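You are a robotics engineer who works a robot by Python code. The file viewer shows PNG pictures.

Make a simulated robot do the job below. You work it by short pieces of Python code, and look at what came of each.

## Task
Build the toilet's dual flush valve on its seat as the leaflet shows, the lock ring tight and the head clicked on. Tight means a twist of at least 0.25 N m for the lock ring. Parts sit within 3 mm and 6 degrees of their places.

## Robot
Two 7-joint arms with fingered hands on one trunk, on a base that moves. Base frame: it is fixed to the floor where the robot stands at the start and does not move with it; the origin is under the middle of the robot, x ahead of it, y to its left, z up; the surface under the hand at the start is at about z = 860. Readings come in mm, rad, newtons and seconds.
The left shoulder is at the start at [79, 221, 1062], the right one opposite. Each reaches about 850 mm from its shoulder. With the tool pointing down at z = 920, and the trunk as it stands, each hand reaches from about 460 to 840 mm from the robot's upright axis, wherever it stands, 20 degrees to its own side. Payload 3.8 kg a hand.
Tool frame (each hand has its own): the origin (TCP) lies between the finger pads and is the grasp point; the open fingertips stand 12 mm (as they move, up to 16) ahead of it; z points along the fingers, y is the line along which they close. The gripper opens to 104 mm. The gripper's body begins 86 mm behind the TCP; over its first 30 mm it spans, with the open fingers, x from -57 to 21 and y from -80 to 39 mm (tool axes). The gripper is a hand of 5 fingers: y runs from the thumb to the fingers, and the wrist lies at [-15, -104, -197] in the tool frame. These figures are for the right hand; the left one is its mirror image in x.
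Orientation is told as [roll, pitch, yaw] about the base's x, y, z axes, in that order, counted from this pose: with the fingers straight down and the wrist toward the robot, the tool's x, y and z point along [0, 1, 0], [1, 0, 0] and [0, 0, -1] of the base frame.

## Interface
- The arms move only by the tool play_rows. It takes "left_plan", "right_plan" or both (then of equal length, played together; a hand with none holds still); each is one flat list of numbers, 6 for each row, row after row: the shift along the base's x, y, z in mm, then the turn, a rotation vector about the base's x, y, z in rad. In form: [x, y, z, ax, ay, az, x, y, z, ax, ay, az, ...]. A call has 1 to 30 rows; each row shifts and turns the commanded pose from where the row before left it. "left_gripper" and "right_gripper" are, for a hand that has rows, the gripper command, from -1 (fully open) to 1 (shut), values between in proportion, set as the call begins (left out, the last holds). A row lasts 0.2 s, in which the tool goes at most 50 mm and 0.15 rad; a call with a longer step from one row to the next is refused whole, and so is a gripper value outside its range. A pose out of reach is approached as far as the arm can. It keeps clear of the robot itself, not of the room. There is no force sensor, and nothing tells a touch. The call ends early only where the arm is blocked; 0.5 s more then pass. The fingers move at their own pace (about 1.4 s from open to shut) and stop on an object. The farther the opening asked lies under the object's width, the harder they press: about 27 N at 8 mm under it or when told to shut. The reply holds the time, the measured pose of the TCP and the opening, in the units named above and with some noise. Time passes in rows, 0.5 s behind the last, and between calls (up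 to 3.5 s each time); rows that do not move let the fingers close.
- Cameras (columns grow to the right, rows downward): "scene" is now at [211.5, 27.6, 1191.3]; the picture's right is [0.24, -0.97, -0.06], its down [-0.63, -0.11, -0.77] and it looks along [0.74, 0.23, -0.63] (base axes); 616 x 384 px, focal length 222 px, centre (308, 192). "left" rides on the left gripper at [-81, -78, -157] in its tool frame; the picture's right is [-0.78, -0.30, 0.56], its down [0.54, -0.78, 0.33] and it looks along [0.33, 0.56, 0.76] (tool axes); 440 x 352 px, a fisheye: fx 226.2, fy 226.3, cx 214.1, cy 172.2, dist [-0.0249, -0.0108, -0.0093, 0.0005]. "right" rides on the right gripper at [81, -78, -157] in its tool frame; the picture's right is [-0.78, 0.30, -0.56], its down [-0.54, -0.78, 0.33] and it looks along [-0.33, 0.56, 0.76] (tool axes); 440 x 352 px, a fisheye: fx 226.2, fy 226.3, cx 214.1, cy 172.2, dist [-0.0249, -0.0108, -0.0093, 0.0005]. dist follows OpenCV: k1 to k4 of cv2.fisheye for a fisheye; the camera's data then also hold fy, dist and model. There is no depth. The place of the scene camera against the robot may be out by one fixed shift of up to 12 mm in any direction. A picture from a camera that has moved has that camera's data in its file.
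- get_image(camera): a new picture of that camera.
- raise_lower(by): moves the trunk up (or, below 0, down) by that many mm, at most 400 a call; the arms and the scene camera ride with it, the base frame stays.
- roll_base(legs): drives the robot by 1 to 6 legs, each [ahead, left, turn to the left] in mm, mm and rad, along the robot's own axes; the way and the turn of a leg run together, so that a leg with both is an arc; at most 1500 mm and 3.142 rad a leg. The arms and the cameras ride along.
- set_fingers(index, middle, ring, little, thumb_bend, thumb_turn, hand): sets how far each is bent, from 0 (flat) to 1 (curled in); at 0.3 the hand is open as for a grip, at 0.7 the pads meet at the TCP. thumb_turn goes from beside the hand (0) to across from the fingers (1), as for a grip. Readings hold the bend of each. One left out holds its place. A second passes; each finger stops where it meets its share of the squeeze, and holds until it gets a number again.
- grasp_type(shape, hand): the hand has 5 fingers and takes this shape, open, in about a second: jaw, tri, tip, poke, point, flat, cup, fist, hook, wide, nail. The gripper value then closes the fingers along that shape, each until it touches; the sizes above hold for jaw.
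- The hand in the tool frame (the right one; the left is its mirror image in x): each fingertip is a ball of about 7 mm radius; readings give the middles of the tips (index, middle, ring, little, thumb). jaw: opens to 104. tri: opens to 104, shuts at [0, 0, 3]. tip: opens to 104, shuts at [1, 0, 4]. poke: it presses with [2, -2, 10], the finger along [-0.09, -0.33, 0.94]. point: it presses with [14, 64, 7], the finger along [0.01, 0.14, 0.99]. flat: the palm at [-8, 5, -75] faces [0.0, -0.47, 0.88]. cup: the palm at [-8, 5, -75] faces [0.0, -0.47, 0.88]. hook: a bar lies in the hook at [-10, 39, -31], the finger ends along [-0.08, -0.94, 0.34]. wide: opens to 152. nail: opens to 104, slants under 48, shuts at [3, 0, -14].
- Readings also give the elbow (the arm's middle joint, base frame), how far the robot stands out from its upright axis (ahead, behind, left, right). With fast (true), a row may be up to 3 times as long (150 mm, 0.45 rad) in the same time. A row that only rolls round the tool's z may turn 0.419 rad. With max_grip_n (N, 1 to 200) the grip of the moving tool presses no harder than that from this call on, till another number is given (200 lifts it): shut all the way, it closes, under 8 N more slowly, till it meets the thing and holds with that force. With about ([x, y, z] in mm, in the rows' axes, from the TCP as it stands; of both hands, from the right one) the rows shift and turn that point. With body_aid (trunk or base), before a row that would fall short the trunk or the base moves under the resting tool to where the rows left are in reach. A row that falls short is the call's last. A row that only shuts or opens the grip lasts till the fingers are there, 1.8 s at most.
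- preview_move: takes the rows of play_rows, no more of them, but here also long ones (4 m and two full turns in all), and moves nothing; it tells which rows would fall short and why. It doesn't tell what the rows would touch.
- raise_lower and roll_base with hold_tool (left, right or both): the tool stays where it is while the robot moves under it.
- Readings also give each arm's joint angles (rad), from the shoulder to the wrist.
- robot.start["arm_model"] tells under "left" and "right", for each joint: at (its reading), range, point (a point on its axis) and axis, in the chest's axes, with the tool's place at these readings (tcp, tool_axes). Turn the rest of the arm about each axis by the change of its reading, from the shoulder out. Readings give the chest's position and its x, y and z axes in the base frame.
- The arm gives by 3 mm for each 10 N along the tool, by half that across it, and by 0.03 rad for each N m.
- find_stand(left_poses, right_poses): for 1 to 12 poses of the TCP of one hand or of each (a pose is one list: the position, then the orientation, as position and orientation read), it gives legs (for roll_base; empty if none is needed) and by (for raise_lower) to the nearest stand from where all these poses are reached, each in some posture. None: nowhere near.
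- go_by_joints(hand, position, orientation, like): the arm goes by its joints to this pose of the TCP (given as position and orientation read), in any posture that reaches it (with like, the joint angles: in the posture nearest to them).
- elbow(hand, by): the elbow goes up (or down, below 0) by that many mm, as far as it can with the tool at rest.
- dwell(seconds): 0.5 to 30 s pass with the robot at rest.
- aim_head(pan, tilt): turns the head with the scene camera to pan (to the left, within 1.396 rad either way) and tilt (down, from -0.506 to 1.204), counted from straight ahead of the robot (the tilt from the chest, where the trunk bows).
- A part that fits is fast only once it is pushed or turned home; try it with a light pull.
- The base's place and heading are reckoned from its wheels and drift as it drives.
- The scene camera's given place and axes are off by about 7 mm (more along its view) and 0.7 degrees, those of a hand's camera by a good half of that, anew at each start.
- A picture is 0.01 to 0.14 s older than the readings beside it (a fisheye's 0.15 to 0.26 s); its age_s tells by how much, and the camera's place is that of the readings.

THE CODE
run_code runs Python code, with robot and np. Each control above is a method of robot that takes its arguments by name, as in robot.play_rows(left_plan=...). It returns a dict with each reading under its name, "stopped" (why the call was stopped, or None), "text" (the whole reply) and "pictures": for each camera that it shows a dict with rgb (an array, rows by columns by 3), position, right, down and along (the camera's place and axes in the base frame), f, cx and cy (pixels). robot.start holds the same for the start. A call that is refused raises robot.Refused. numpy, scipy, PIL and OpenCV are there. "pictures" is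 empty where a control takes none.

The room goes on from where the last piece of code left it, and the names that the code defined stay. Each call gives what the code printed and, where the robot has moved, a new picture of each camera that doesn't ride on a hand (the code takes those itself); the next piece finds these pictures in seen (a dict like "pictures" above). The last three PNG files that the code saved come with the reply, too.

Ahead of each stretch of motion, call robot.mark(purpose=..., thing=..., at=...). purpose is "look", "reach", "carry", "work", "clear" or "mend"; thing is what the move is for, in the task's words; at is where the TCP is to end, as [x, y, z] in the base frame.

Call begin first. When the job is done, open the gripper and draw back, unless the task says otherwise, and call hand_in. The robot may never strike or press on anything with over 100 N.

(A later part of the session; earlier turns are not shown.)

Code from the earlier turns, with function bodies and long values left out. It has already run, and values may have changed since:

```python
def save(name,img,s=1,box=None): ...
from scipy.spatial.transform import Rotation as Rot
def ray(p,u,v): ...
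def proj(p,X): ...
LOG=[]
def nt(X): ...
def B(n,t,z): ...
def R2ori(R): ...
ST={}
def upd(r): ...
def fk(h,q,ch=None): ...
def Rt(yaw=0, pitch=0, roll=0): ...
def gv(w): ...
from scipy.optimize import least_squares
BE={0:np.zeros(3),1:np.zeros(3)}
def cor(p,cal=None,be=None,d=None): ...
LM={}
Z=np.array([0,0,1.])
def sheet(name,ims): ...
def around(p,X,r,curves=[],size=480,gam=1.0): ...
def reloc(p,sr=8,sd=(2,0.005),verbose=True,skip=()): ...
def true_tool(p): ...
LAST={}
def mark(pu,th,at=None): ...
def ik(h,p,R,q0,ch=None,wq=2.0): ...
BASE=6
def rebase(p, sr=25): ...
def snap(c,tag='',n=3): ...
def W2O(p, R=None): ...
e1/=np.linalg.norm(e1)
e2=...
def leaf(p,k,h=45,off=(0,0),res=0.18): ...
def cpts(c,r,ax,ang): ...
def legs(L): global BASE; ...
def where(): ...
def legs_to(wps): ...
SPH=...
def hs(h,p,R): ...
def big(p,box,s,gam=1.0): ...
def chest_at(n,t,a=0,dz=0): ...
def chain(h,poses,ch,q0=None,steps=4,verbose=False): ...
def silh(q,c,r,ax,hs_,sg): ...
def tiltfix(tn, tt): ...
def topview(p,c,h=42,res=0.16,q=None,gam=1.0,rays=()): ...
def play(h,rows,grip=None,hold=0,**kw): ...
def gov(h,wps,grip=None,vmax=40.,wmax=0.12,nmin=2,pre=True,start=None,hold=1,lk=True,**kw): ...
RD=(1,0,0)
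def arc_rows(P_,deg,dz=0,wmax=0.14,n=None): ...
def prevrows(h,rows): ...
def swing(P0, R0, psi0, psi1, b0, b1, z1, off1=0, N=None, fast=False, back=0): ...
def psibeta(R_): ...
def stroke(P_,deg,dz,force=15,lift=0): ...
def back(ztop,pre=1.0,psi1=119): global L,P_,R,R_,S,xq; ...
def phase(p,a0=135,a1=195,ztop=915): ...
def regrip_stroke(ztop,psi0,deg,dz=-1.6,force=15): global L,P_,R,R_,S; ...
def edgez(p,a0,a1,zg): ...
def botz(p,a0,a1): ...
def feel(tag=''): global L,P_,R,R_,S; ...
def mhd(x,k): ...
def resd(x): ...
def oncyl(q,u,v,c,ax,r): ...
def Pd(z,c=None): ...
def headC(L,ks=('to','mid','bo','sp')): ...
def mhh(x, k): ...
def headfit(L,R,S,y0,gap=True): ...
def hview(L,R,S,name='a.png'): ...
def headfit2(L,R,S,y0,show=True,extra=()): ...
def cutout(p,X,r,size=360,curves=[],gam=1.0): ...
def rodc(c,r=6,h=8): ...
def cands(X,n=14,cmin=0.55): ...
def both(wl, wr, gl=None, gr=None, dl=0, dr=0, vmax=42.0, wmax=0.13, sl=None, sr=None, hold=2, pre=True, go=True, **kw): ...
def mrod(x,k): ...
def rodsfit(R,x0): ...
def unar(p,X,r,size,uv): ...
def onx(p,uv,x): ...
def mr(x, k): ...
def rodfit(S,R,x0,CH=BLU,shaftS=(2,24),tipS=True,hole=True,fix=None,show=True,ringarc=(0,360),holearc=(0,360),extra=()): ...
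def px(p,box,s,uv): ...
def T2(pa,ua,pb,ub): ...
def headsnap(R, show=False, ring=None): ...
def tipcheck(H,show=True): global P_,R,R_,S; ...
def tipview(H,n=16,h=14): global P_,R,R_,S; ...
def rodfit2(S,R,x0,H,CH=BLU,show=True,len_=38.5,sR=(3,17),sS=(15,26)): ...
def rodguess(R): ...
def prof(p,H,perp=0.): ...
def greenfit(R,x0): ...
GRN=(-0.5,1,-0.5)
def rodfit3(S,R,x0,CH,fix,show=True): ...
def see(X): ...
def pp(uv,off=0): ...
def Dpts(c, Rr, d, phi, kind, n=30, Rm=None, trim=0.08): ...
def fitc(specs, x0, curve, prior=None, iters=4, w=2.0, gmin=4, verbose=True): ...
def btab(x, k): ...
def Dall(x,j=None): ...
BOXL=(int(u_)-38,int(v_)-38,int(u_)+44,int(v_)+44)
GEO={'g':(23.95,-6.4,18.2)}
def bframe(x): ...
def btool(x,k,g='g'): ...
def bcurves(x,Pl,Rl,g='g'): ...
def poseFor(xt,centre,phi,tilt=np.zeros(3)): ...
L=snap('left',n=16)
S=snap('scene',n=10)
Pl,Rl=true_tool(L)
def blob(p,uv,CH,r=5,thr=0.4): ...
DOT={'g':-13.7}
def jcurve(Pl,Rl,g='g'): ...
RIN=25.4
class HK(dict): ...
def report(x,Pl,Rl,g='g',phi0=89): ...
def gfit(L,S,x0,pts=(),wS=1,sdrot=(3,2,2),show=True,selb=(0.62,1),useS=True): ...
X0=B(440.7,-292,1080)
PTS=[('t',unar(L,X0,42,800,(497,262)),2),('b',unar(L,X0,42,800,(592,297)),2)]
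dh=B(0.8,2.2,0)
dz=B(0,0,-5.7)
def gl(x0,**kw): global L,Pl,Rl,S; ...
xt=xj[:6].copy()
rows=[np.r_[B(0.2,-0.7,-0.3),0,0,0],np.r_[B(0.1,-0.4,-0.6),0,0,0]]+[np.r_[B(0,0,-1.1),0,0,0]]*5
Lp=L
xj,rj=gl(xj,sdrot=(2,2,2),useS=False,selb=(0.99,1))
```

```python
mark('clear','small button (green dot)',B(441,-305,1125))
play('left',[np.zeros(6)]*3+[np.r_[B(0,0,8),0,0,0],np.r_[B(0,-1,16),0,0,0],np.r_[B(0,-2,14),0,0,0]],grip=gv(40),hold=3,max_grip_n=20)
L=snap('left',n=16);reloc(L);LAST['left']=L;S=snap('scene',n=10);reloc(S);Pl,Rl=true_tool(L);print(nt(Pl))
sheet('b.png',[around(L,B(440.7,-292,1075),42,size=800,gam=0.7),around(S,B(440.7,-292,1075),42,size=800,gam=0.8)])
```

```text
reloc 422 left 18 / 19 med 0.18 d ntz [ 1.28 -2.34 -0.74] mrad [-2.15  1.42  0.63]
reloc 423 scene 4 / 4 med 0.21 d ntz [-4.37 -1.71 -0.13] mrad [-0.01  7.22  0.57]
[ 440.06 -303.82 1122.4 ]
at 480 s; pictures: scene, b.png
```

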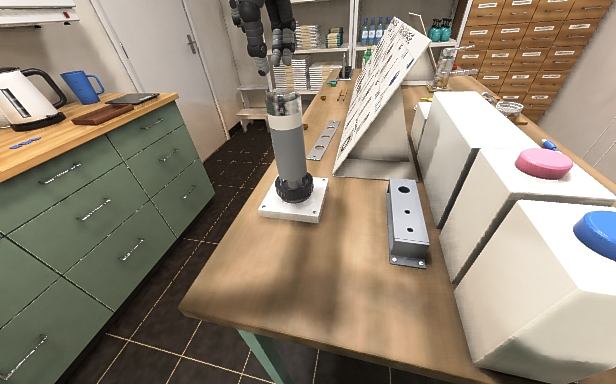

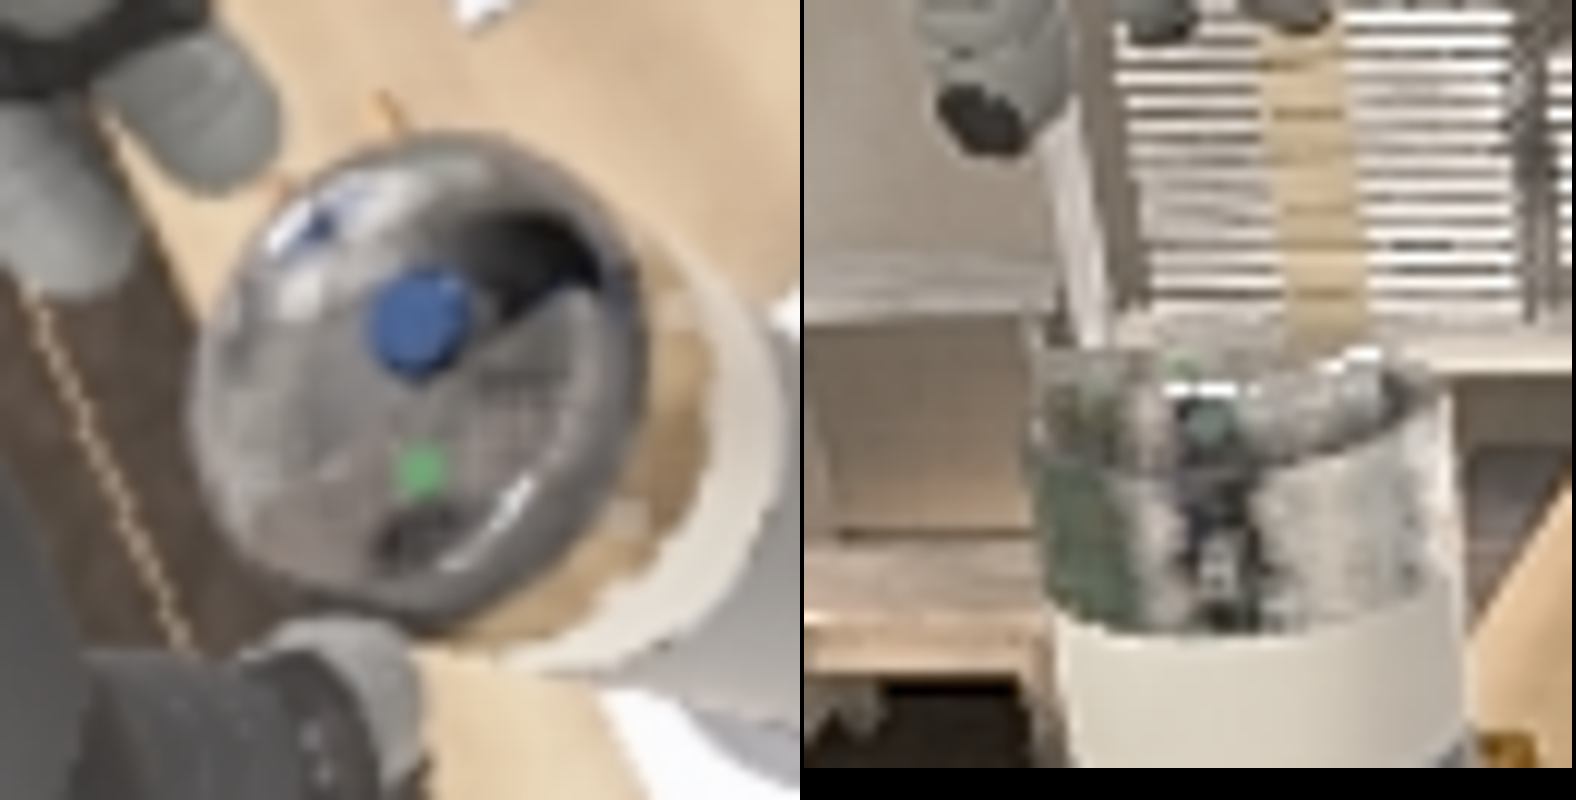

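```python
def wframe(x):
    u=B(np.cos(np.radians(x[3])),np.sin(np.radians(x[3])),0);return Rot.from_rotvec(-tiltfix(x[4],x[5])).as_matrix()@np.c_[u,np.cross(Z,u),Z]
def wcurve(g='g'):
    def f(x,k):
        # x: button top centre rel. rim 0:3, phi, lean n,t | rim centre 6:9 | S offset 9:12
        o=x[9:12] if k[-1]=='S' else np.zeros(3);c=B(*x[6:9])+o
        if k[0] in('t','b'):
            M=wframe(x);Rr,d,h=GEO[g];return Dpts(c+B(*x[:3])-(0 if k[0]=='t' else h)*M[:,2],Rr,d,0,k[1],Rm=M)
        if k[0]=='side': return silh(k[2],c-42.2*Z,27.8,Z,np.linspace(2,20,12),k[1])
        h,r={'to':(0,27.8),'ti':(0,RIN),'mid':(19.9,27.8),'bo':(42.2,27.8)}[k[0]]
        return cpts(c-h*Z,r,Z,np.radians(np.arange(k[1],k[2],4.)))
    return f
f=wcurve();qS=HK(cor(S));qL=cor(L)
dL=blob(L,unar(L,B(440.7,-292,1075),42,800,(420,470)),GRN);dS=blob(S,unar(S,B(440.7,-292,1075),42,800,(1182-804,368)),GRN,r=3);print(dL,dS)
sp=[(L,('to',-120,190,'L'),dict(sign=1,ch=(1,0,-1))),(L,('mid',-95,15,'L'),dict(sign=1,ch=(0,0,1))),(L,('bo',-90,-5,'L'),dict(sign=-1)),
    (S,('mid',-130,-55,'S'),dict(sign=1)),(S,('bo',-125,5,'S'),dict(sign=-1)),(S,('side',1,qS,'S'),dict(sign=-1)),(S,('side',-1,qS,'S'),dict(sign=-1))]
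def pr(x):
    M=wframe(x);X=B(*x[6:9])+B(*x[:3])+DOT['g']*M[:,0]
    return np.r_[(proj(qL,X)[0]-dL)*6,(proj(qS,X+x[9:12])[0]-dS)*4,x[:2]*0.5,(x[3]-89)*1,x[4:6]*1,(x[8]-1072)*0.7,x[9:12]*0.15]
xw=fitc(sp,np.r_[0,0,8,89,0,0,441,-286.6,1072,4.5,-3.5,1.7],f,prior=pr,w=2.5,gmin=3)
sheet('a.png',[around(p,B(440.7,-292,1075),42,[np.vstack([f(xw,('t',kk,k))[0] for kk in ('arc','flat')])]+[f(xw,(kk,0,360,k))[0] for kk in ('to','mid')],size=800,gam=0.7) for p,k in ((L,'L'),(S,'S'))])
# leaflet's last picture
cc=cands(LM['lf_fin']['X'],8);print(cc)
sheet('b.png',[leaf(LOG[c[1]],'lf_fin',48,res=0.2) for c in cc[:3]])
```

```text
[239.67 213.56] [277.89  92.84]
 fit [  -0.66    0.47    8.32   88.97    0.     -0.    440.91 -286.92 1071.31    5.09   -3.35    2.67] l:('to', -120, 190, 'L')(64,+0.12,0.13) l:('mid', -95, 15, 'L')(26,+0.01,0.19) l:('bo', -90, -5, 'L')(22,-0.24,0.26) s:('mid', -130, -55, 'S')(19,-0.01,0.12) s:('bo', -125, 5, 'S')(32,-0.00,0.13) s:('side', 1, q, 'S')(11,+0.13,0.26) s:('side', -1, q, 'S')(12,-0.20,0.31)
[(266, 80, 'l', 68, 268), (267, 82, 'l', 67, 266), (269, 101, 'l', 67, 265), (290, 405, 'l', 29, 224), (291, 12, 'r', 33, 207), (292, 404, 'l', 29, 224), (305, 406, 'l', 33, 225), (305, 407, 'l', 33, 225)]
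at 480 s; pictures: a.png, b.png
```

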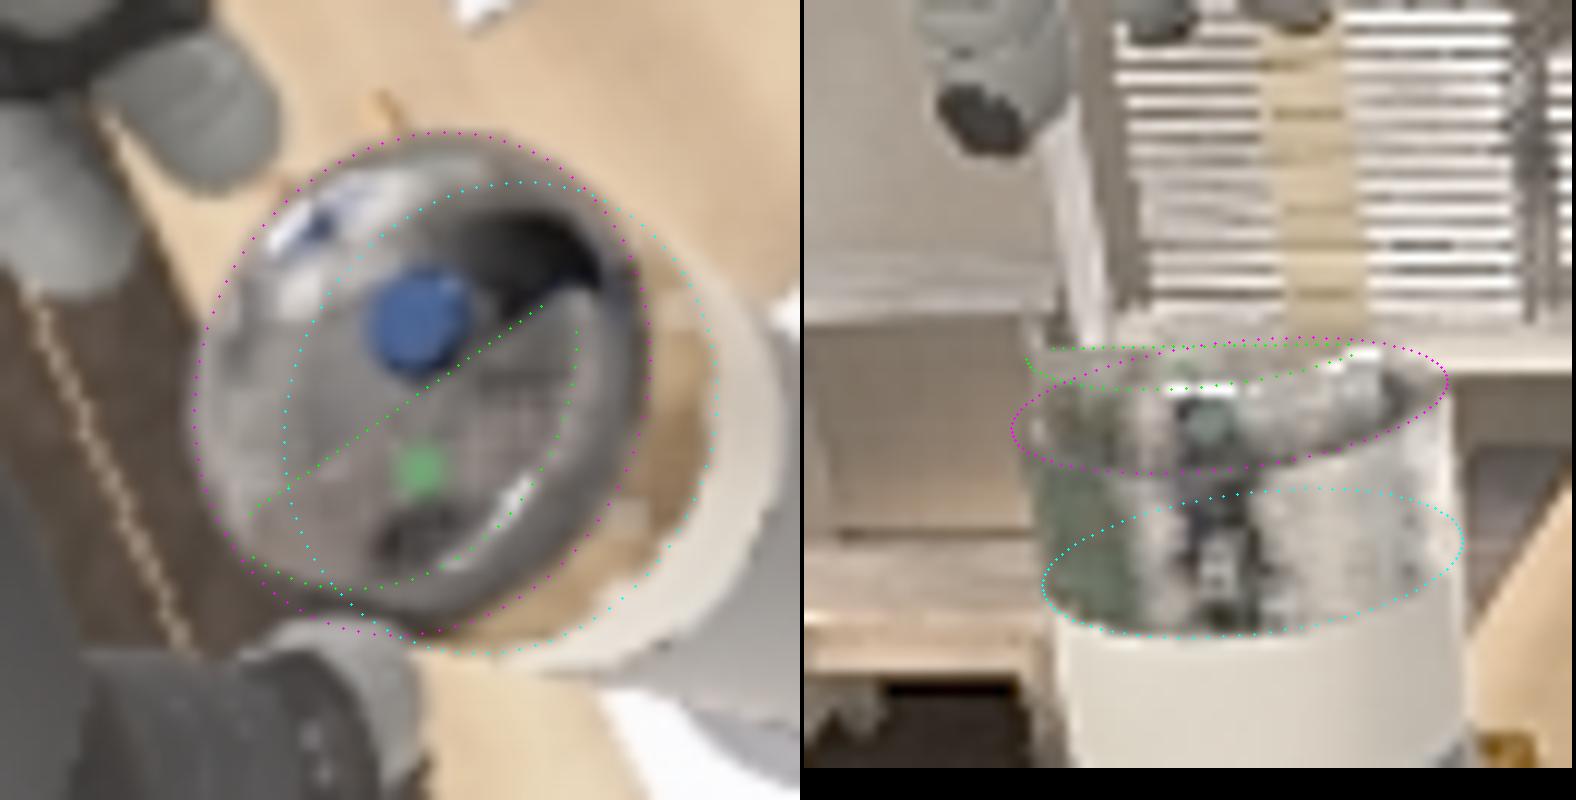

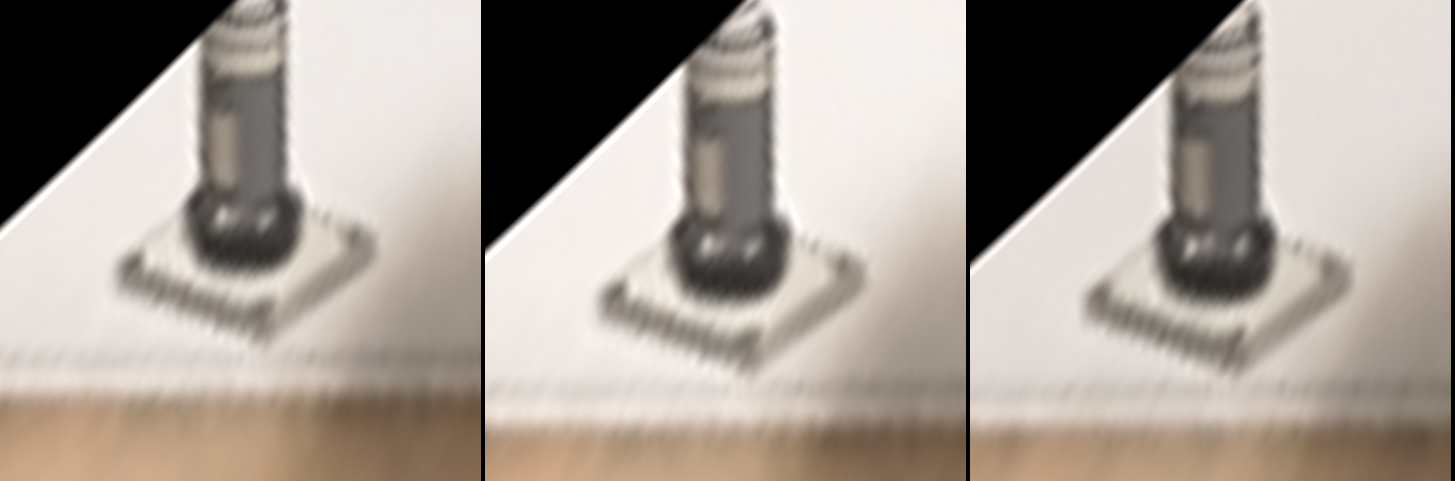

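```python
ims=[]
for i in (12,14,404,407,403,355,409):
    try: ims.append(leaf(LOG[i],'lf_fin',20,off=(0,-32),res=0.085))
    except Exception as e: print(e)
sheet('a.png',ims[:4]);sheet('b.png',ims[4:])
print(nt(e1),nt(e2))
```

```text
[-0.01 -1.    0.  ] [-0.5   0.01 -0.86]
at 480 s; pictures: a.png, b.png
```

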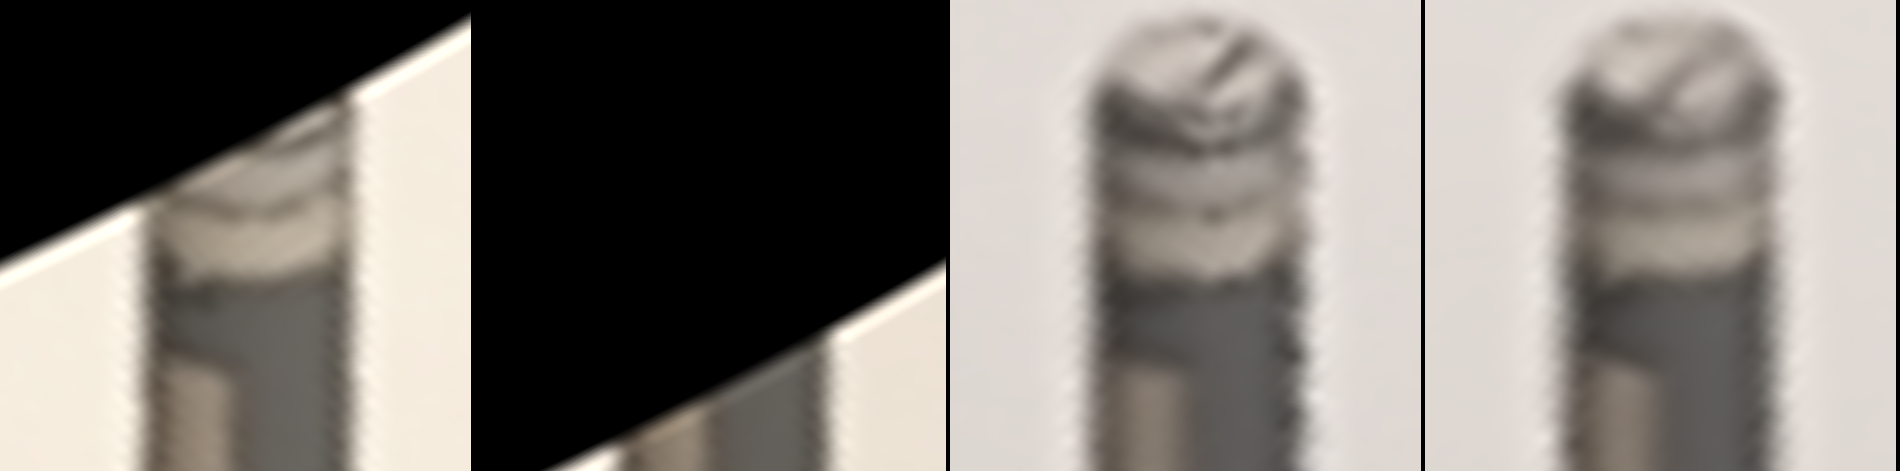

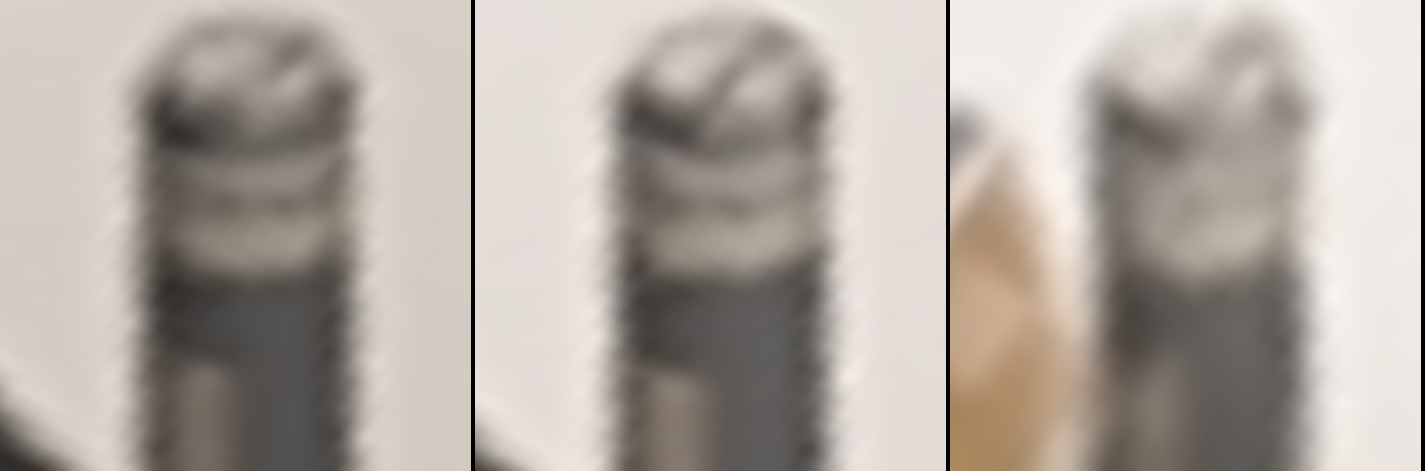

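```python
R=snap('right',n=16);reloc(R);LAST['right']=R;print(nt(true_tool(R)[0]),nt(cor(R)['position']))
Xc=B(870,-105,878)
sheet('a.png',[around(R,B(850,-130,900),130,size=860),topview(R,Xc,110,0.26,rays=(0,90,180,270))])
sheet('b.png',[around(LOG[105],B(820,-110,930),170,size=800),around(LOG[112],B(820,-110,930),170,size=800)])
```

```text
reloc 424 right 5 / 5 med 0.11 d ntz [ 0.59 -0.04  0.22] mrad [0.58 0.19 0.51]
[ 866.21 -439.12 1112.25] [ 782.77 -515.16 1274.32]
at 480 s; pictures: a.png, b.png
```

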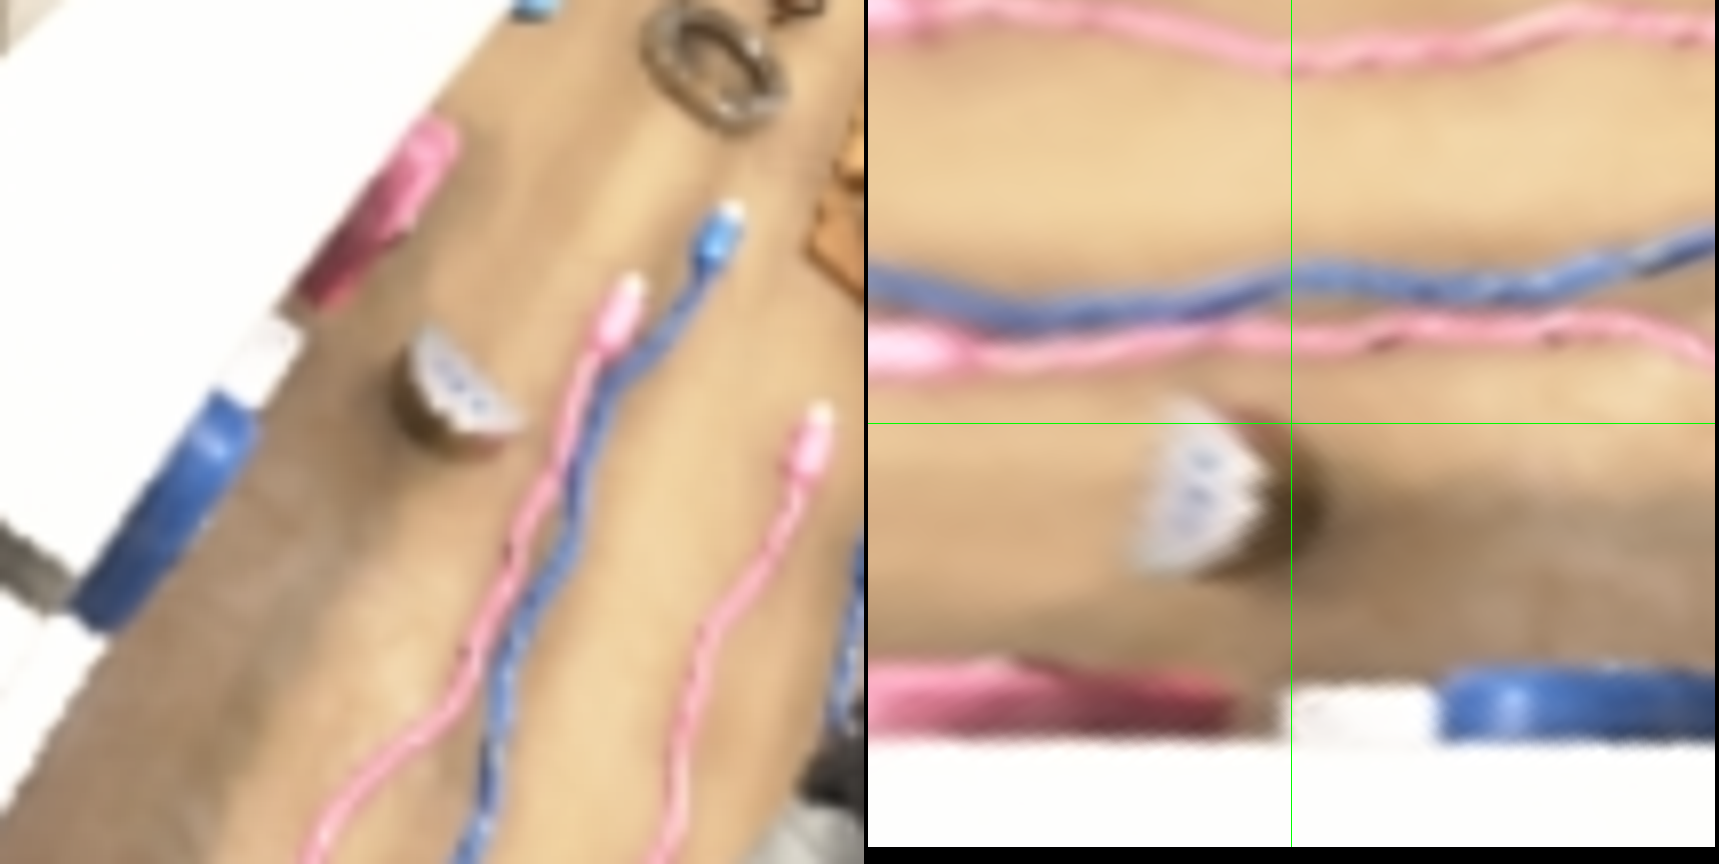

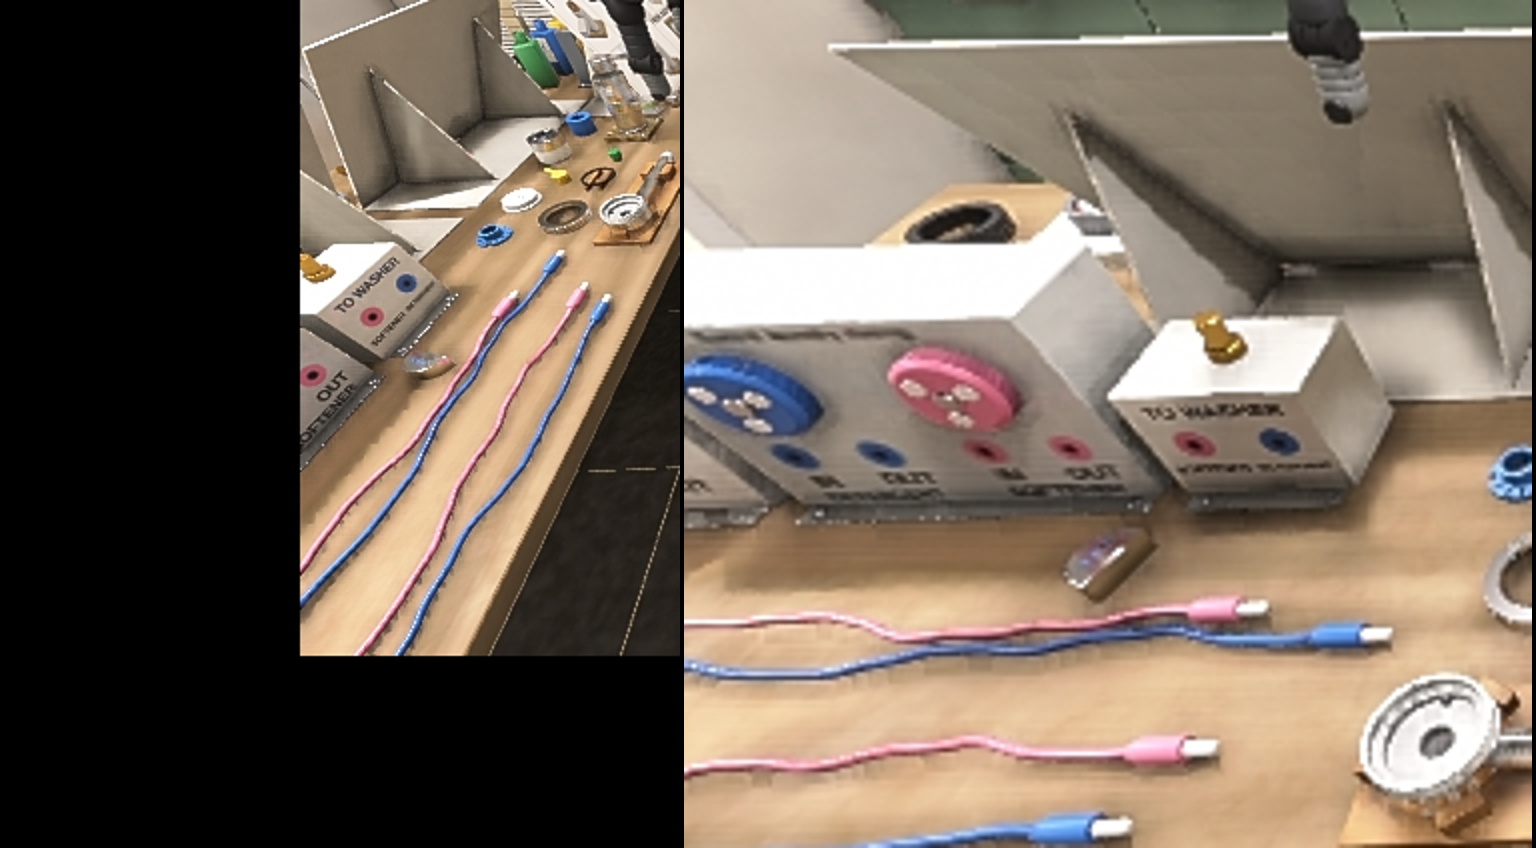

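```python
print(SPH)
print(ST['right_joint angles'],ST['left_joint angles'],ST['stands out'])
for bn,bt in ((775,-780),(800,-800)):
  for dz in (0,):
    ch=chest_at(bn,bt,90,dz)
    for z,tl in ((877,0),(877,8),(980,0),(1120,0)):
        Rw=Rt(165)@Rot.from_euler('y',np.radians(tl)).as_matrix()
        best=[]
        for q0 in ([1.9,0.6,-1.3,0.8,1.6,-1.0,-0.8],[2.1,0.7,-1.8,0.8,1.7,-0.9,-0.9],[1.6,0.4,-0.8,0.8,1.2,-1.2,-0.8]):
            q,e=ik('right',B(853,-75,z),Rw,np.array(q0),ch);best.append((round(e,1),q.round(2),nt(fk('right',q,ch)[2][3]).round()))
        print(bn,bt,z,tl,nt(Rw[:,2]),best[0],best[1][0],best[2][0])
```

```text
[[ -17.   10.  -80.   33.]
 [ -35.    5.  -80.   25.]
 [ -15.  -25. -105.   38.]
 [ -15.  -60. -138.   40.]
 [ -15.  -82. -168.   42.]
 [ -15. -104. -197.   44.]
 [ -15. -137. -241.   60.]
 [   5.  -45.  -70.   24.]
 [   2.  -48.  -35.   13.]
 [   0.  -42.    0.    9.]
 [  88.  -89. -172.   34.]
 [  50.  -95. -185.   16.]
 [   8.   50.  -35.   13.]
 [ -10.   50.  -35.   13.]
 [ -28.   42.  -45.   13.]
 [ -44.   35.  -55.   13.]
 [   8.   42.    0.    8.]
 [ -28.   42.    0.    8.]]
[2.667, 1.347, -1.55, 2.157, -1.426, 1.726, -2.316] [2.094, 0.775, -1.091, 1.723, 1.375, -1.768, 0.785] [608.0, 375.0, 484.0, 567.0]
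775 -780 877 0 [ 0.  0. -1.] (np.float64(0.0), array([ 1.76,  0.24, -1.25,  0.61,  1.81, -1.33, -1.  ]), array([1040., -405., 1043.])) 0.1 0.0
775 -780 877 8 [-0.04 -0.13 -0.99] (np.float64(10.0), array([ 1.82,  0.04, -1.16,  0.19,  1.8 , -1.47, -1.13]), array([ 984., -402., 1061.])) 10.0 10.0
775 -780 980 0 [ 0.  0. -1.] (np.float64(0.2), array([ 1.97,  0.09, -1.19,  0.32,  1.8 , -1.5 , -1.04]), array([ 998., -406., 1104.])) 0.3 0.2
775 -780 1120 0 [ 0.  0. -1.] (np.float64(33.5), array([ 2.2 ,  0.03, -1.14,  0.19,  1.79, -1.63, -0.99]), array([ 982., -427., 1171.])) 33.5 33.5
800 -800 877 0 [ 0.  0. -1.] (np.float64(7.1), array([ 1.82, -0.01, -1.18,  0.2 ,  1.77, -1.35, -1.16]), array([ 994., -424., 1062.])) 7.1 7.1
800 -800 877 8 [-0.04 -0.13 -0.99] (np.float64(27.5), array([ 1.81,  0.  , -1.15,  0.19,  1.79, -1.41, -1.11]), array([ 998., -423., 1061.])) 27.5 27.5
800 -800 980 0 [ 0.  0. -1.] (np.float64(16.6), array([ 1.98, -0.01, -1.17,  0.19,  1.77, -1.46, -1.08]), array([ 994., -429., 1110.])) 16.6 16.6
800 -800 1120 0 [ 0.  0. -1.] (np.float64(49.8), array([ 2.19, -0.  , -1.14,  0.19,  1.78, -1.57, -0.97]), array([ 997., -447., 1168.])) 49.8 49.8
at 480 s; pictures: none, as the robot has not moved
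```

```python
ch=chest_at(788,-765,90,0)
def Rty(yaw,ty=0,tx=0): return Rt(yaw)@Rot.from_euler('yx',np.radians([ty,tx])).as_matrix()
RB=Rty(165,-8,0);print(nt(RB[:,2]),nt(Rty(165,0,2.4)[:,1]))
q0=np.array(ST['right_joint angles']);p0,Ra,_=fk('right',q0,ch);print(nt(p0))
for tgt_,Rw in ((B(950,-230,1060),Rty(140,-8)),(B(930,-190,1000),Rty(150,-8))):
    q1,e=ik('right',tgt_,Rw,np.array([1.9,0.7,-1.3,1.2,1.7,-1.3,-0.5]),ch);print(q1,e)
    for s in np.linspace(0,1,9):
        q=q0+(q1-q0)*s;p,Rq,pts=fk('right',q,ch);C,rr=hs('right',p,Rq)
        print(round(s,2),nt(p).round(),'z axis',nt(Rq[:,2]),'lowest',round((C[:,2]-rr).min()),'min n',round((nt(C)[:,0]-rr).min()) if C.ndim==2 and False else round(min(nt(c)[0]-r for c,r in zip(C,rr))),'elb',nt(pts[3]).round())
chain('right',[(B(880,-120,940),RB),(B(853,-75,905),RB),(B(853,-75,877),RB)],ch,q0=q1,verbose=True)
chf=chest_at(-84,-240,0,0)
qf,e=ik('right',B(441,-285,1090),Rty(-1,-8),np.array([2.0,0.8,-1.1,1.7,1.4,-1.5,0.8]),chf);print(qf,e)
qf,e=ik('right',B(441,-285,1090),Rty(-1,-8),np.array([2.0,0.8,-1.1,1.7,1.4,-1.5,-0.8]),chf);print(qf,e)
```

```text
[ 0.04  0.13 -0.99] [-0.97  0.26 -0.04]
[1060.09 -352.4  1113.63]
[ 2.04  0.98 -1.22  1.83  1.69 -1.4  -0.  ] 0.022688289895052623
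0.0 [1060. -352. 1114.] z axis [ 0.  0. -1.] lowest 1105 min n 937 elb [1290. -618. 1123.]
0.12 [ 931. -367. 1148.] z axis [-0.57 -0.16 -0.81] lowest 1119 min n 912 elb [1286. -605. 1127.]
0.25 [ 849. -390. 1242.] z axis [-0.91 -0.34 -0.23] lowest 1190 min n 828 elb [1281. -590. 1130.]
0.38 [ 839. -371. 1356.] z axis [-0.84 -0.27  0.48] lowest 1239 min n 804 elb [1275. -575. 1131.]
0.5 [ 884. -295. 1423.] z axis [-0.45  0.17  0.88] lowest 1215 min n 831 elb [1268. -559. 1129.]
0.62 [ 942. -195. 1399.] z axis [-0.01  0.71  0.7 ] lowest 1201 min n 878 elb [1262. -544. 1125.]
0.75 [ 973. -129. 1291.] z axis [0.21 0.98 0.05] lowest 1149 min n 903 elb [1254. -529. 1119.]
0.88 [ 969. -142. 1157.] z axis [ 0.19  0.73 -0.66] lowest 1137 min n 902 elb [1247. -514. 1111.]
1.0 [ 950. -230. 1060.] z axis [ 0.09  0.11 -0.99] lowest 1051 min n 890 elb [1238. -500. 1101.]
[ 1.91  0.9  -1.26  1.72  1.7  -1.27 -0.25] 0.018122523753720535
0.0 [1060. -352. 1114.] z axis [ 0.  0. -1.] lowest 1105 min n 937 elb [1290. -618. 1123.]
0.12 [ 934. -364. 1141.] z axis [-0.54 -0.18 -0.82] lowest 1112 min n 914 elb [1285. -601. 1128.]
0.25 [ 851. -380. 1228.] z axis [-0.89 -0.37 -0.27] lowest 1178 min n 829 elb [1278. -583. 1130.]
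0.38 [ 836. -351. 1334.] z axis [-0.86 -0.29  0.43] lowest 1230 min n 803 elb [1271. -565. 1129.]
0.5 [ 875. -265. 1395.] z axis [-0.5   0.15  0.85] lowest 1199 min n 824 elb [1263. -546. 1125.]
0.62 [ 930. -157. 1363.] z axis [-0.08  0.71  0.7 ] lowest 1177 min n 870 elb [1254. -527. 1118.]
0.75 [ 961.  -87. 1247.] z axis [0.17 0.98 0.07] lowest 1111 min n 893 elb [1244. -510. 1108.]
0.88 [ 956. -100. 1102.] z axis [ 0.18  0.75 -0.64] lowest 1087 min n 888 elb [1234. -493. 1095.]
1.0 [ 930. -190. 1000.] z axis [ 0.07  0.12 -0.99] lowest 991 min n 867 elb [1223. -478. 1079.]
[ 880. -120.  940.] (np.float64(0.0), np.float64(0.77), 6) [ 1.81  0.61 -1.28  1.3   1.76 -1.23 -0.68] elb [1155. -424. 1056.]
[853. -75. 905.] (np.float64(0.0), np.float64(0.81), 2) [ 1.78  0.41 -1.31  1.01  1.75 -1.19 -0.81] elb [1103. -401. 1047.]
[853. -75. 877.] (np.float64(0.0), np.float64(0.82), 2) [ 1.74  0.42 -1.32  1.02  1.74 -1.15 -0.83] elb [1105. -403. 1034.]
[ 2.19  0.44 -1.29  1.7   1.29 -1.87  1.13] 0.012507093337500682
[ 2.05  0.39 -1.13  1.7   1.15 -1.99  1.08] 0.037424951679676306
at 480 s; pictures: none, as the robot has not moved
```

```python
p=gov('left',[(B(425,-350,1148),Rt(86)),(B(380,-450,1155),Rt(88))],hold=0,lk=False,start=true_tool(L))
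print(ST['stands out'])
mark('reach','large button (blue dot)',B(853,-75,877))
legs(legs_to([(788,-768,90)]));print(ST['stopped'],ST['stands out'])
S=snap('scene',n=6);R=snap('right',n=8);L=snap('left',n=4)
rebase(L,20);where();reloc(R);reloc(S);LAST['right']=R
print(nt(true_tool(R)[0]),nt(true_tool(L)[0]))
save('a.png',np.hstack([L['rgb'],R['rgb']]),2)
```

```text
left open 39.1 q [2.323, 1.112, -1.051, 2.087, 1.71, -1.922, 0.963] t 482.0
[474.0, 375.0, 546.0, 567.0]
base [ 787.93 -765.84] 89.93
None [473.0, 381.0, 546.0, 566.0]
base 18 [-9.14 21.72] 11.753011490463582 1 1.1018741474799754e-08
base [ 788.69 -768.16] 90.0
reloc: too few 0
reloc: too few 1
[1058.8  -358.21 1112.72] [ 573.2  -372.71 1154.82]
at 484 s; pictures: scene, a.png
```

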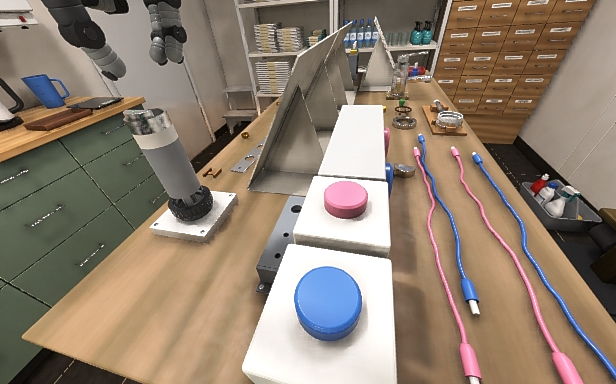

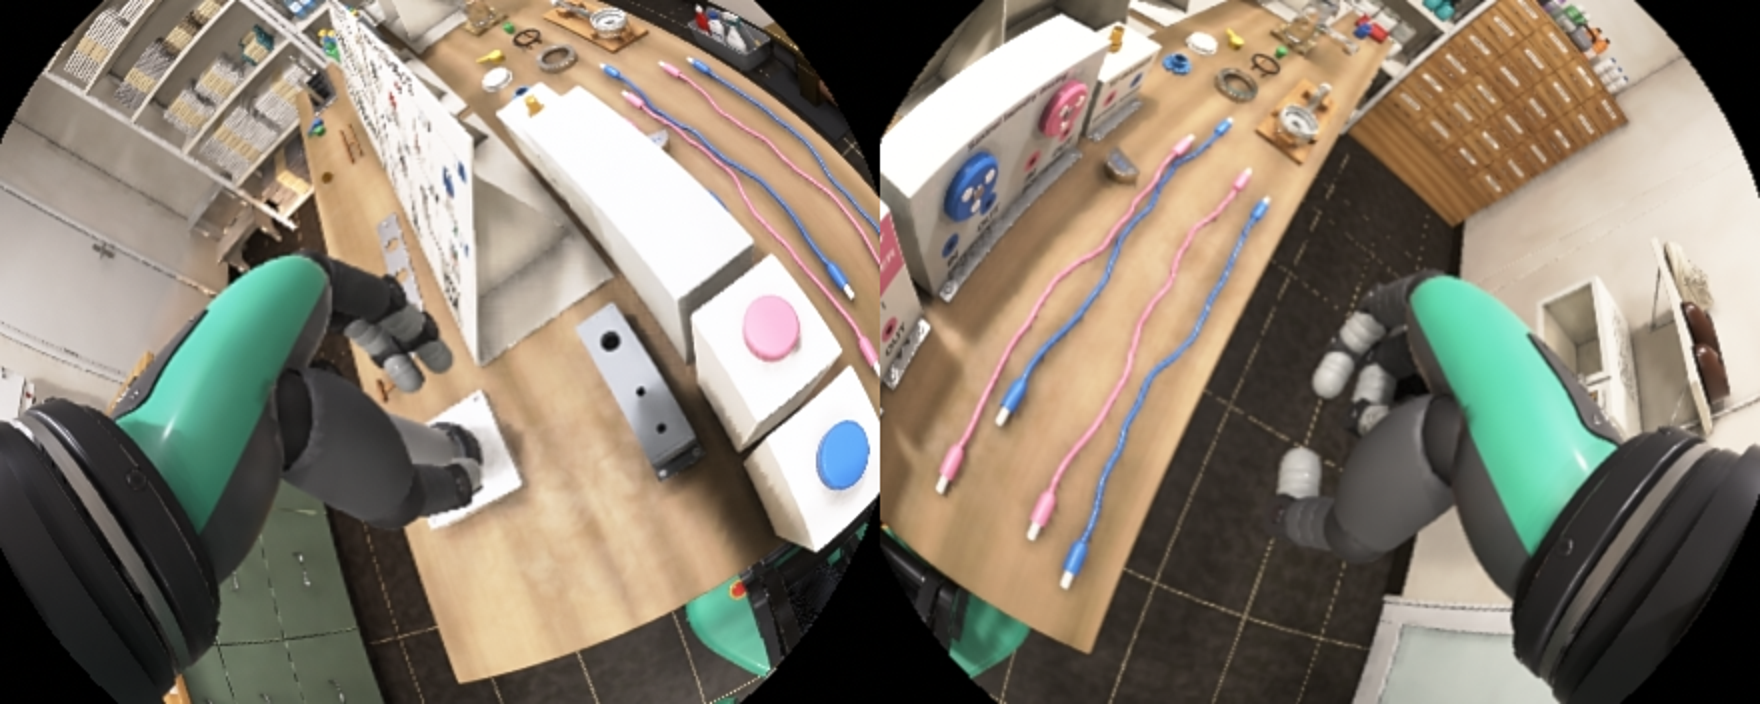

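```python
obs=[(L,B(651.4,-274.5,899.2),(610/2,342/2)),(L,B(651.3,-335.1,899.2),(641/2,391/2)),(L,B(651.2,-375.8,899.2),(661/2,428/2)),(L,LM['nut']['X'],(327/2,177/2)),(L,LM['NL']['X']*0+LM['FR']['X'],(502/2,483/2))]
for p_ in (L,R,S): p_['d']=None
s=least_squares(lambda be:np.r_[np.concatenate([proj(cor(p,be=be),X)[0]-(np.array(uv)-0.25) for p,X,uv in obs]),(be[2]-0.0106)*300],BE[BASE],x_scale=[1,1,.002],loss='soft_l1')
print(BE[BASE],s.x,s.fun.round(1));BE[BASE]=s.x;where()
R4=LOG[424]
for nm,a,b in (('pink plug tip',(1312,183),(1189,139)),('blue plug tip',(1339,163),(1229,118)),('pink near tip',(1162,517),(940,491))):
    print(nm,nt(T2(LOG[412],((a[0]-880)/2,a[1]/2),R,((b[0]-880)/2,b[1]/2))))
Xc=B(850,-80,878)
sheet('a.png',[around(R,B(820,-110,920),110,size=860,gam=0.8),topview(R,Xc,80,0.19,rays=(0,90,180,270))])
sheet('b.png',[around(S,B(830,-110,920),100,size=800,gam=0.8)])
print(nt(cor(R)['position']),nt(cor(S)['position']))
```

```text
[-15.55  17.71   0.01] [-15.81  18.43   0.01] [-0.6 -0.3 -0.6  0.4 -0.1  0.2 10.1 50.7  3.9 -1.3  0.1]
base [ 788.67 -767.4 ] 89.96
pink plug tip [891.8   47.39 852.14]
blue plug tip [914.31 125.43 863.44]
pink near tip [ 892.02 -474.71  866.05]
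[ 976.51 -434.63 1274.81] [ 767.58 -548.31 1172.74]
at 484 s; pictures: a.png, b.png
```

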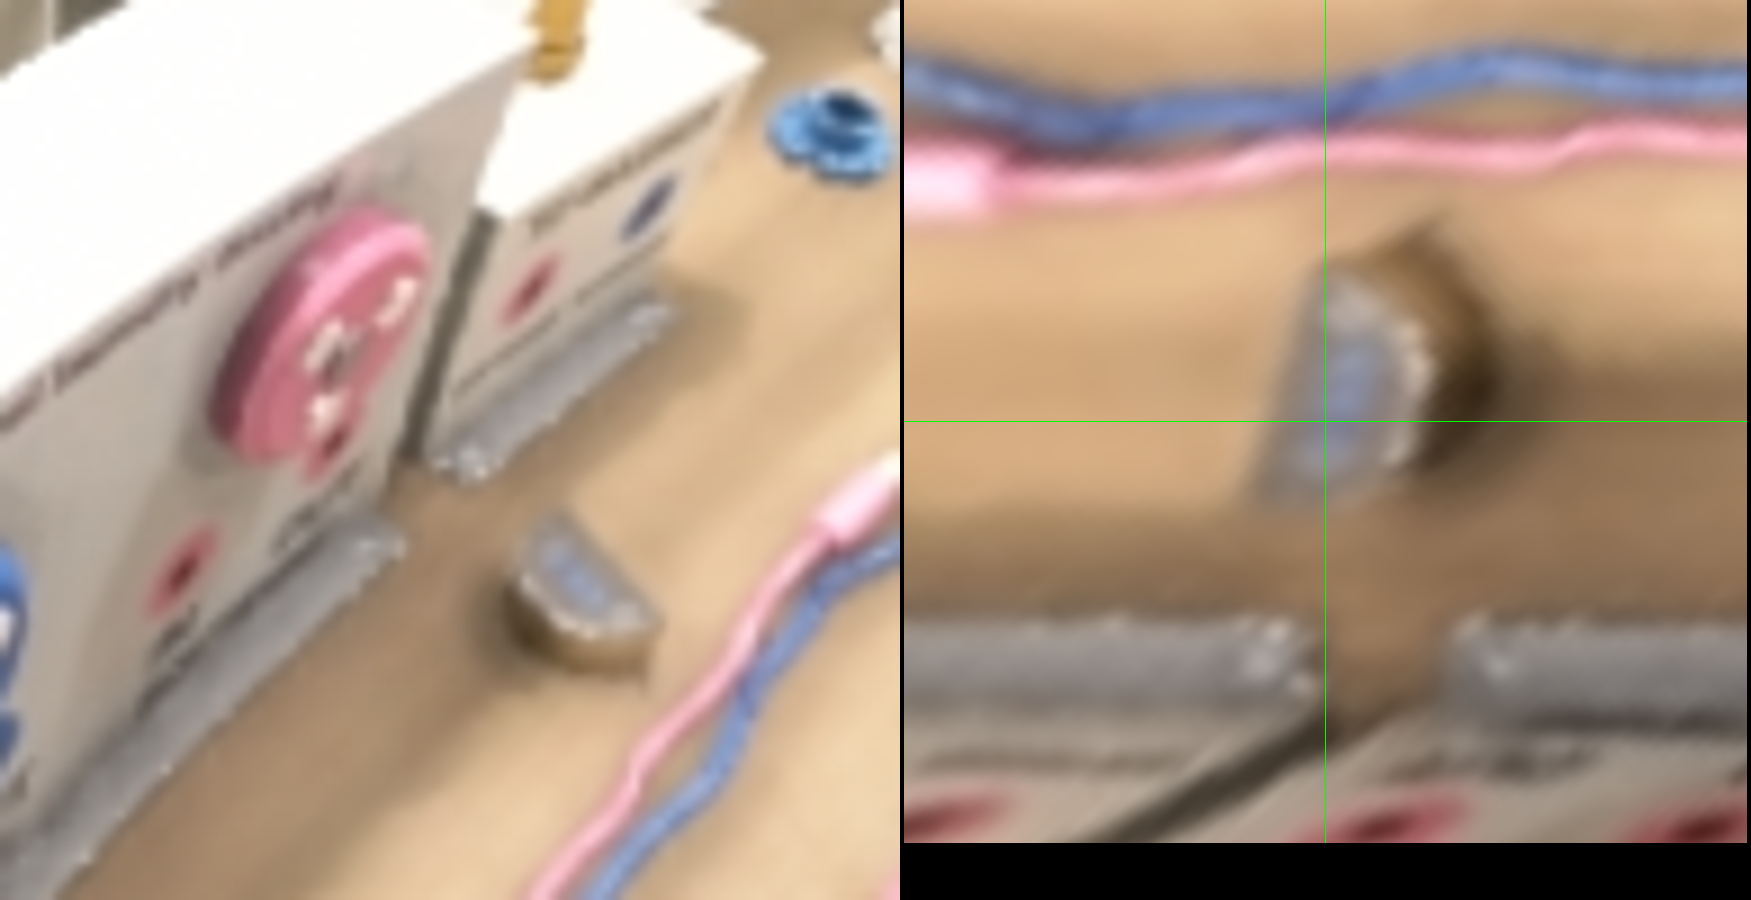

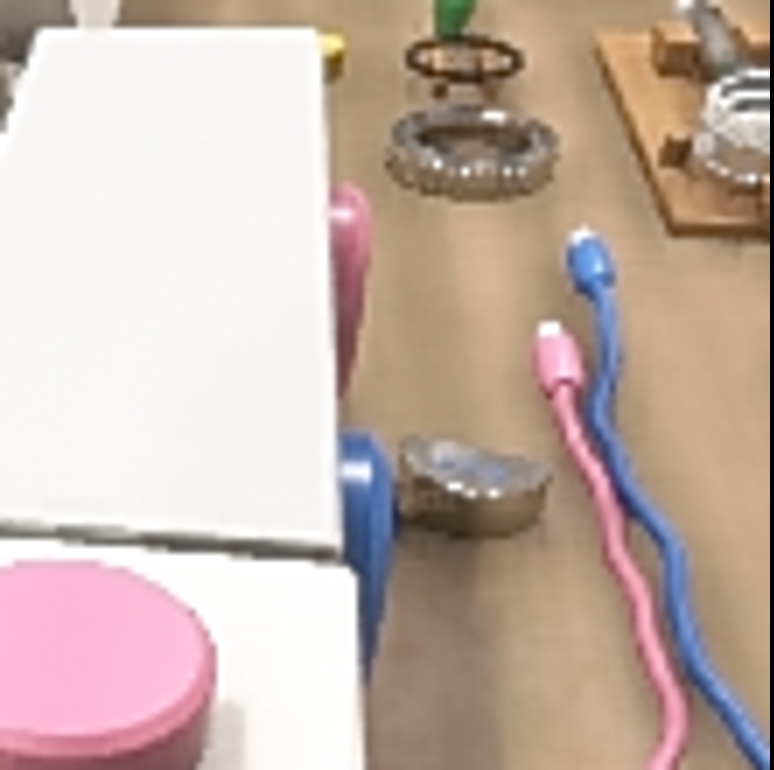

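```python
def onn(p,uv,n0):
    q=cor(p);d=ray(q,*uv);o=q['position'];return o+d*(n0-nt(o)[0])/(nt(d)[0])
X0=B(820,-110,920)
for nm,uv,n0 in (('knob c',(340,350),802),('knob far',(430,250),802),('knob low',(270,462),802),('box top corner',(535,45),787),('small box top',(510,215),787),('small far top',(765,60),787),('foot',(405,545),805)):
    print(nm,nt(onn(R,unar(R,X0,110,860,uv),n0)))
def dobs(C):
    n_,t_,z_=nt(C)
    def box(lo,hi): return np.linalg.norm(np.maximum(np.maximum(np.array(lo)-[n_,t_,z_],[n_,t_,z_]-np.array(hi)),0))
    kn=np.hypot(max(0,n_-804),max(0,np.hypot(t_+137,z_-962)-36))
    kb=np.hypot(max(0,n_-804),max(0,np.hypot(t_+265,z_-962)-36))
    return min(box((710,-330,860),(788,-72,1013)),box((710,-60,860),(788,55,945)),kn,kb)
SP2=np.array([[-17,10,-80,33],[-35,5,-80,25],[13,28,-75,12],[-15,-25,-105,38],[-15,-60,-138,40],[-15,-82,-168,42],[-15,-104,-197,44],[5,-45,-70,24],[88,-89,-172,34],[50,-95,-185,16],[7,43,-35,11],[3,40,-12,9],[-10,32,-45,12],[-28,30,-50,12],[-44,28,-55,12]],float)
for ty in (0,-5,-8):
  for tx in (0,2.5,5):
    Rw=Rty(163,ty,tx);C=B(856,-77,877.5)+SP2[:,:3]@Rw.T;d=np.array([dobs(c) for c in C])-SP2[:,3];print(ty,tx,d.round())
```

```text
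knob c [ 802.   -148.92  970.78]
knob far [ 802.   -122.96  984.02]
knob low [ 802.   -166.43  949.25]
box top corner [ 787.    -82.69 1015.13]
small box top [787.   -61.02 950.31]
small far top [787.    59.56 948.25]
foot [805.   -92.84 862.28]
0 0 [ 31.  50.  18.  49.  81. 106. 133.  70.  95. 128.  14.  20.  28.  35.  42.]
0 2.5 [ 28.  46.  16.  46.  77. 102. 129.  67.  90. 123.  12.  20.  26.  33.  40.]
0 5 [ 25.  43.  16.  43.  73.  97. 124.  64.  85. 118.  11.  19.  25.  31.  38.]
-5 0 [ 25.  48.  12.  44.  76. 100. 127.  68.  92. 123.  13.  20.  27.  34.  41.]
-5 2.5 [ 23.  45.  11.  40.  71.  95. 122.  65.  86. 118.  12.  19.  25.  32.  38.]
-5 5 [ 22.  41.  10.  37.  66.  90. 117.  62.  81. 113.  10.  19.  23.  30.  36.]
-8 0 [ 22.  47.  10.  41.  72.  96. 123.  67.  85. 121.  12.  19.  27.  33.  40.]
-8 2.5 [ 20.  44.   8.  37.  68.  91. 118.  64.  81. 116.  11.  19.  25.  31.  37.]
-8 5 [ 18.  40.   7.  33.  63.  86. 113.  61.  77. 111.  10.  19.  23.  29.  35.]
at 484 s; pictures: none, as the robot has not moved
```

```python
Pg,Rg=B(985,-230,1110),Rty(135,-6)
chn=chest_at(788.7,-767.4,90,0)
q1,e=ik('right',Pg,Rg,np.array([2.1,0.9,-1.3,1.7,1.7,-1.4,0.]),chn);print(q1,e)
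po,Ro=W2O(Pg,Rg)
try:
    r=upd(robot.go_by_joints(hand='right',position=[float(v) for v in po],orientation=[float(v) for v in R2ori(Ro)],like=[float(v) for v in q1]))
    print(r['text'][:600]);print(ST['right_joint angles'])
except robot.Refused as e: print('refused',e)
```

```text
[ 2.17  0.98 -1.25  1.69  1.76 -1.49 -0.02] 0.002148572747262135
clock: 489.1
left_position: [681.3, -187.2, 1154.1]
left_orientation: [0.001, -0.002, 1.854]
left_opening: 39.1
left_shape: tri
left_bend: [0.55, 0.55, 0.95, 0.96, 0.56, 1.0]
left_fingertips: [[-8.8, 27.0, 4.1], [8.3, 26.9, 4.0], [25.0, -6.7, -55.6], [36.1, -8.4, -62.0], [-0.4, -28.4, 3.6]]
left_joint angles: [2.334, 1.103, -1.049, 2.077, 1.714, -1.93, 0.962]
left_elbow: [492.5, -442.5, 1141.5]
right_position: [1029.4, 74.6, 1109.6]
right_orientation: [-0.105, 0.0, 2.666]
right_opening: 25.7
right_shape: nail
right_bend: [0.71, 0.93, 0.95, 0.96, 0.5, 1.0]
right_fingertips: [[1.6, 20.5, -14.2],
[2.292, 0.986, -1.393, 1.679, 1.822, -1.438, -0.031]
at 489 s; pictures: scene
```

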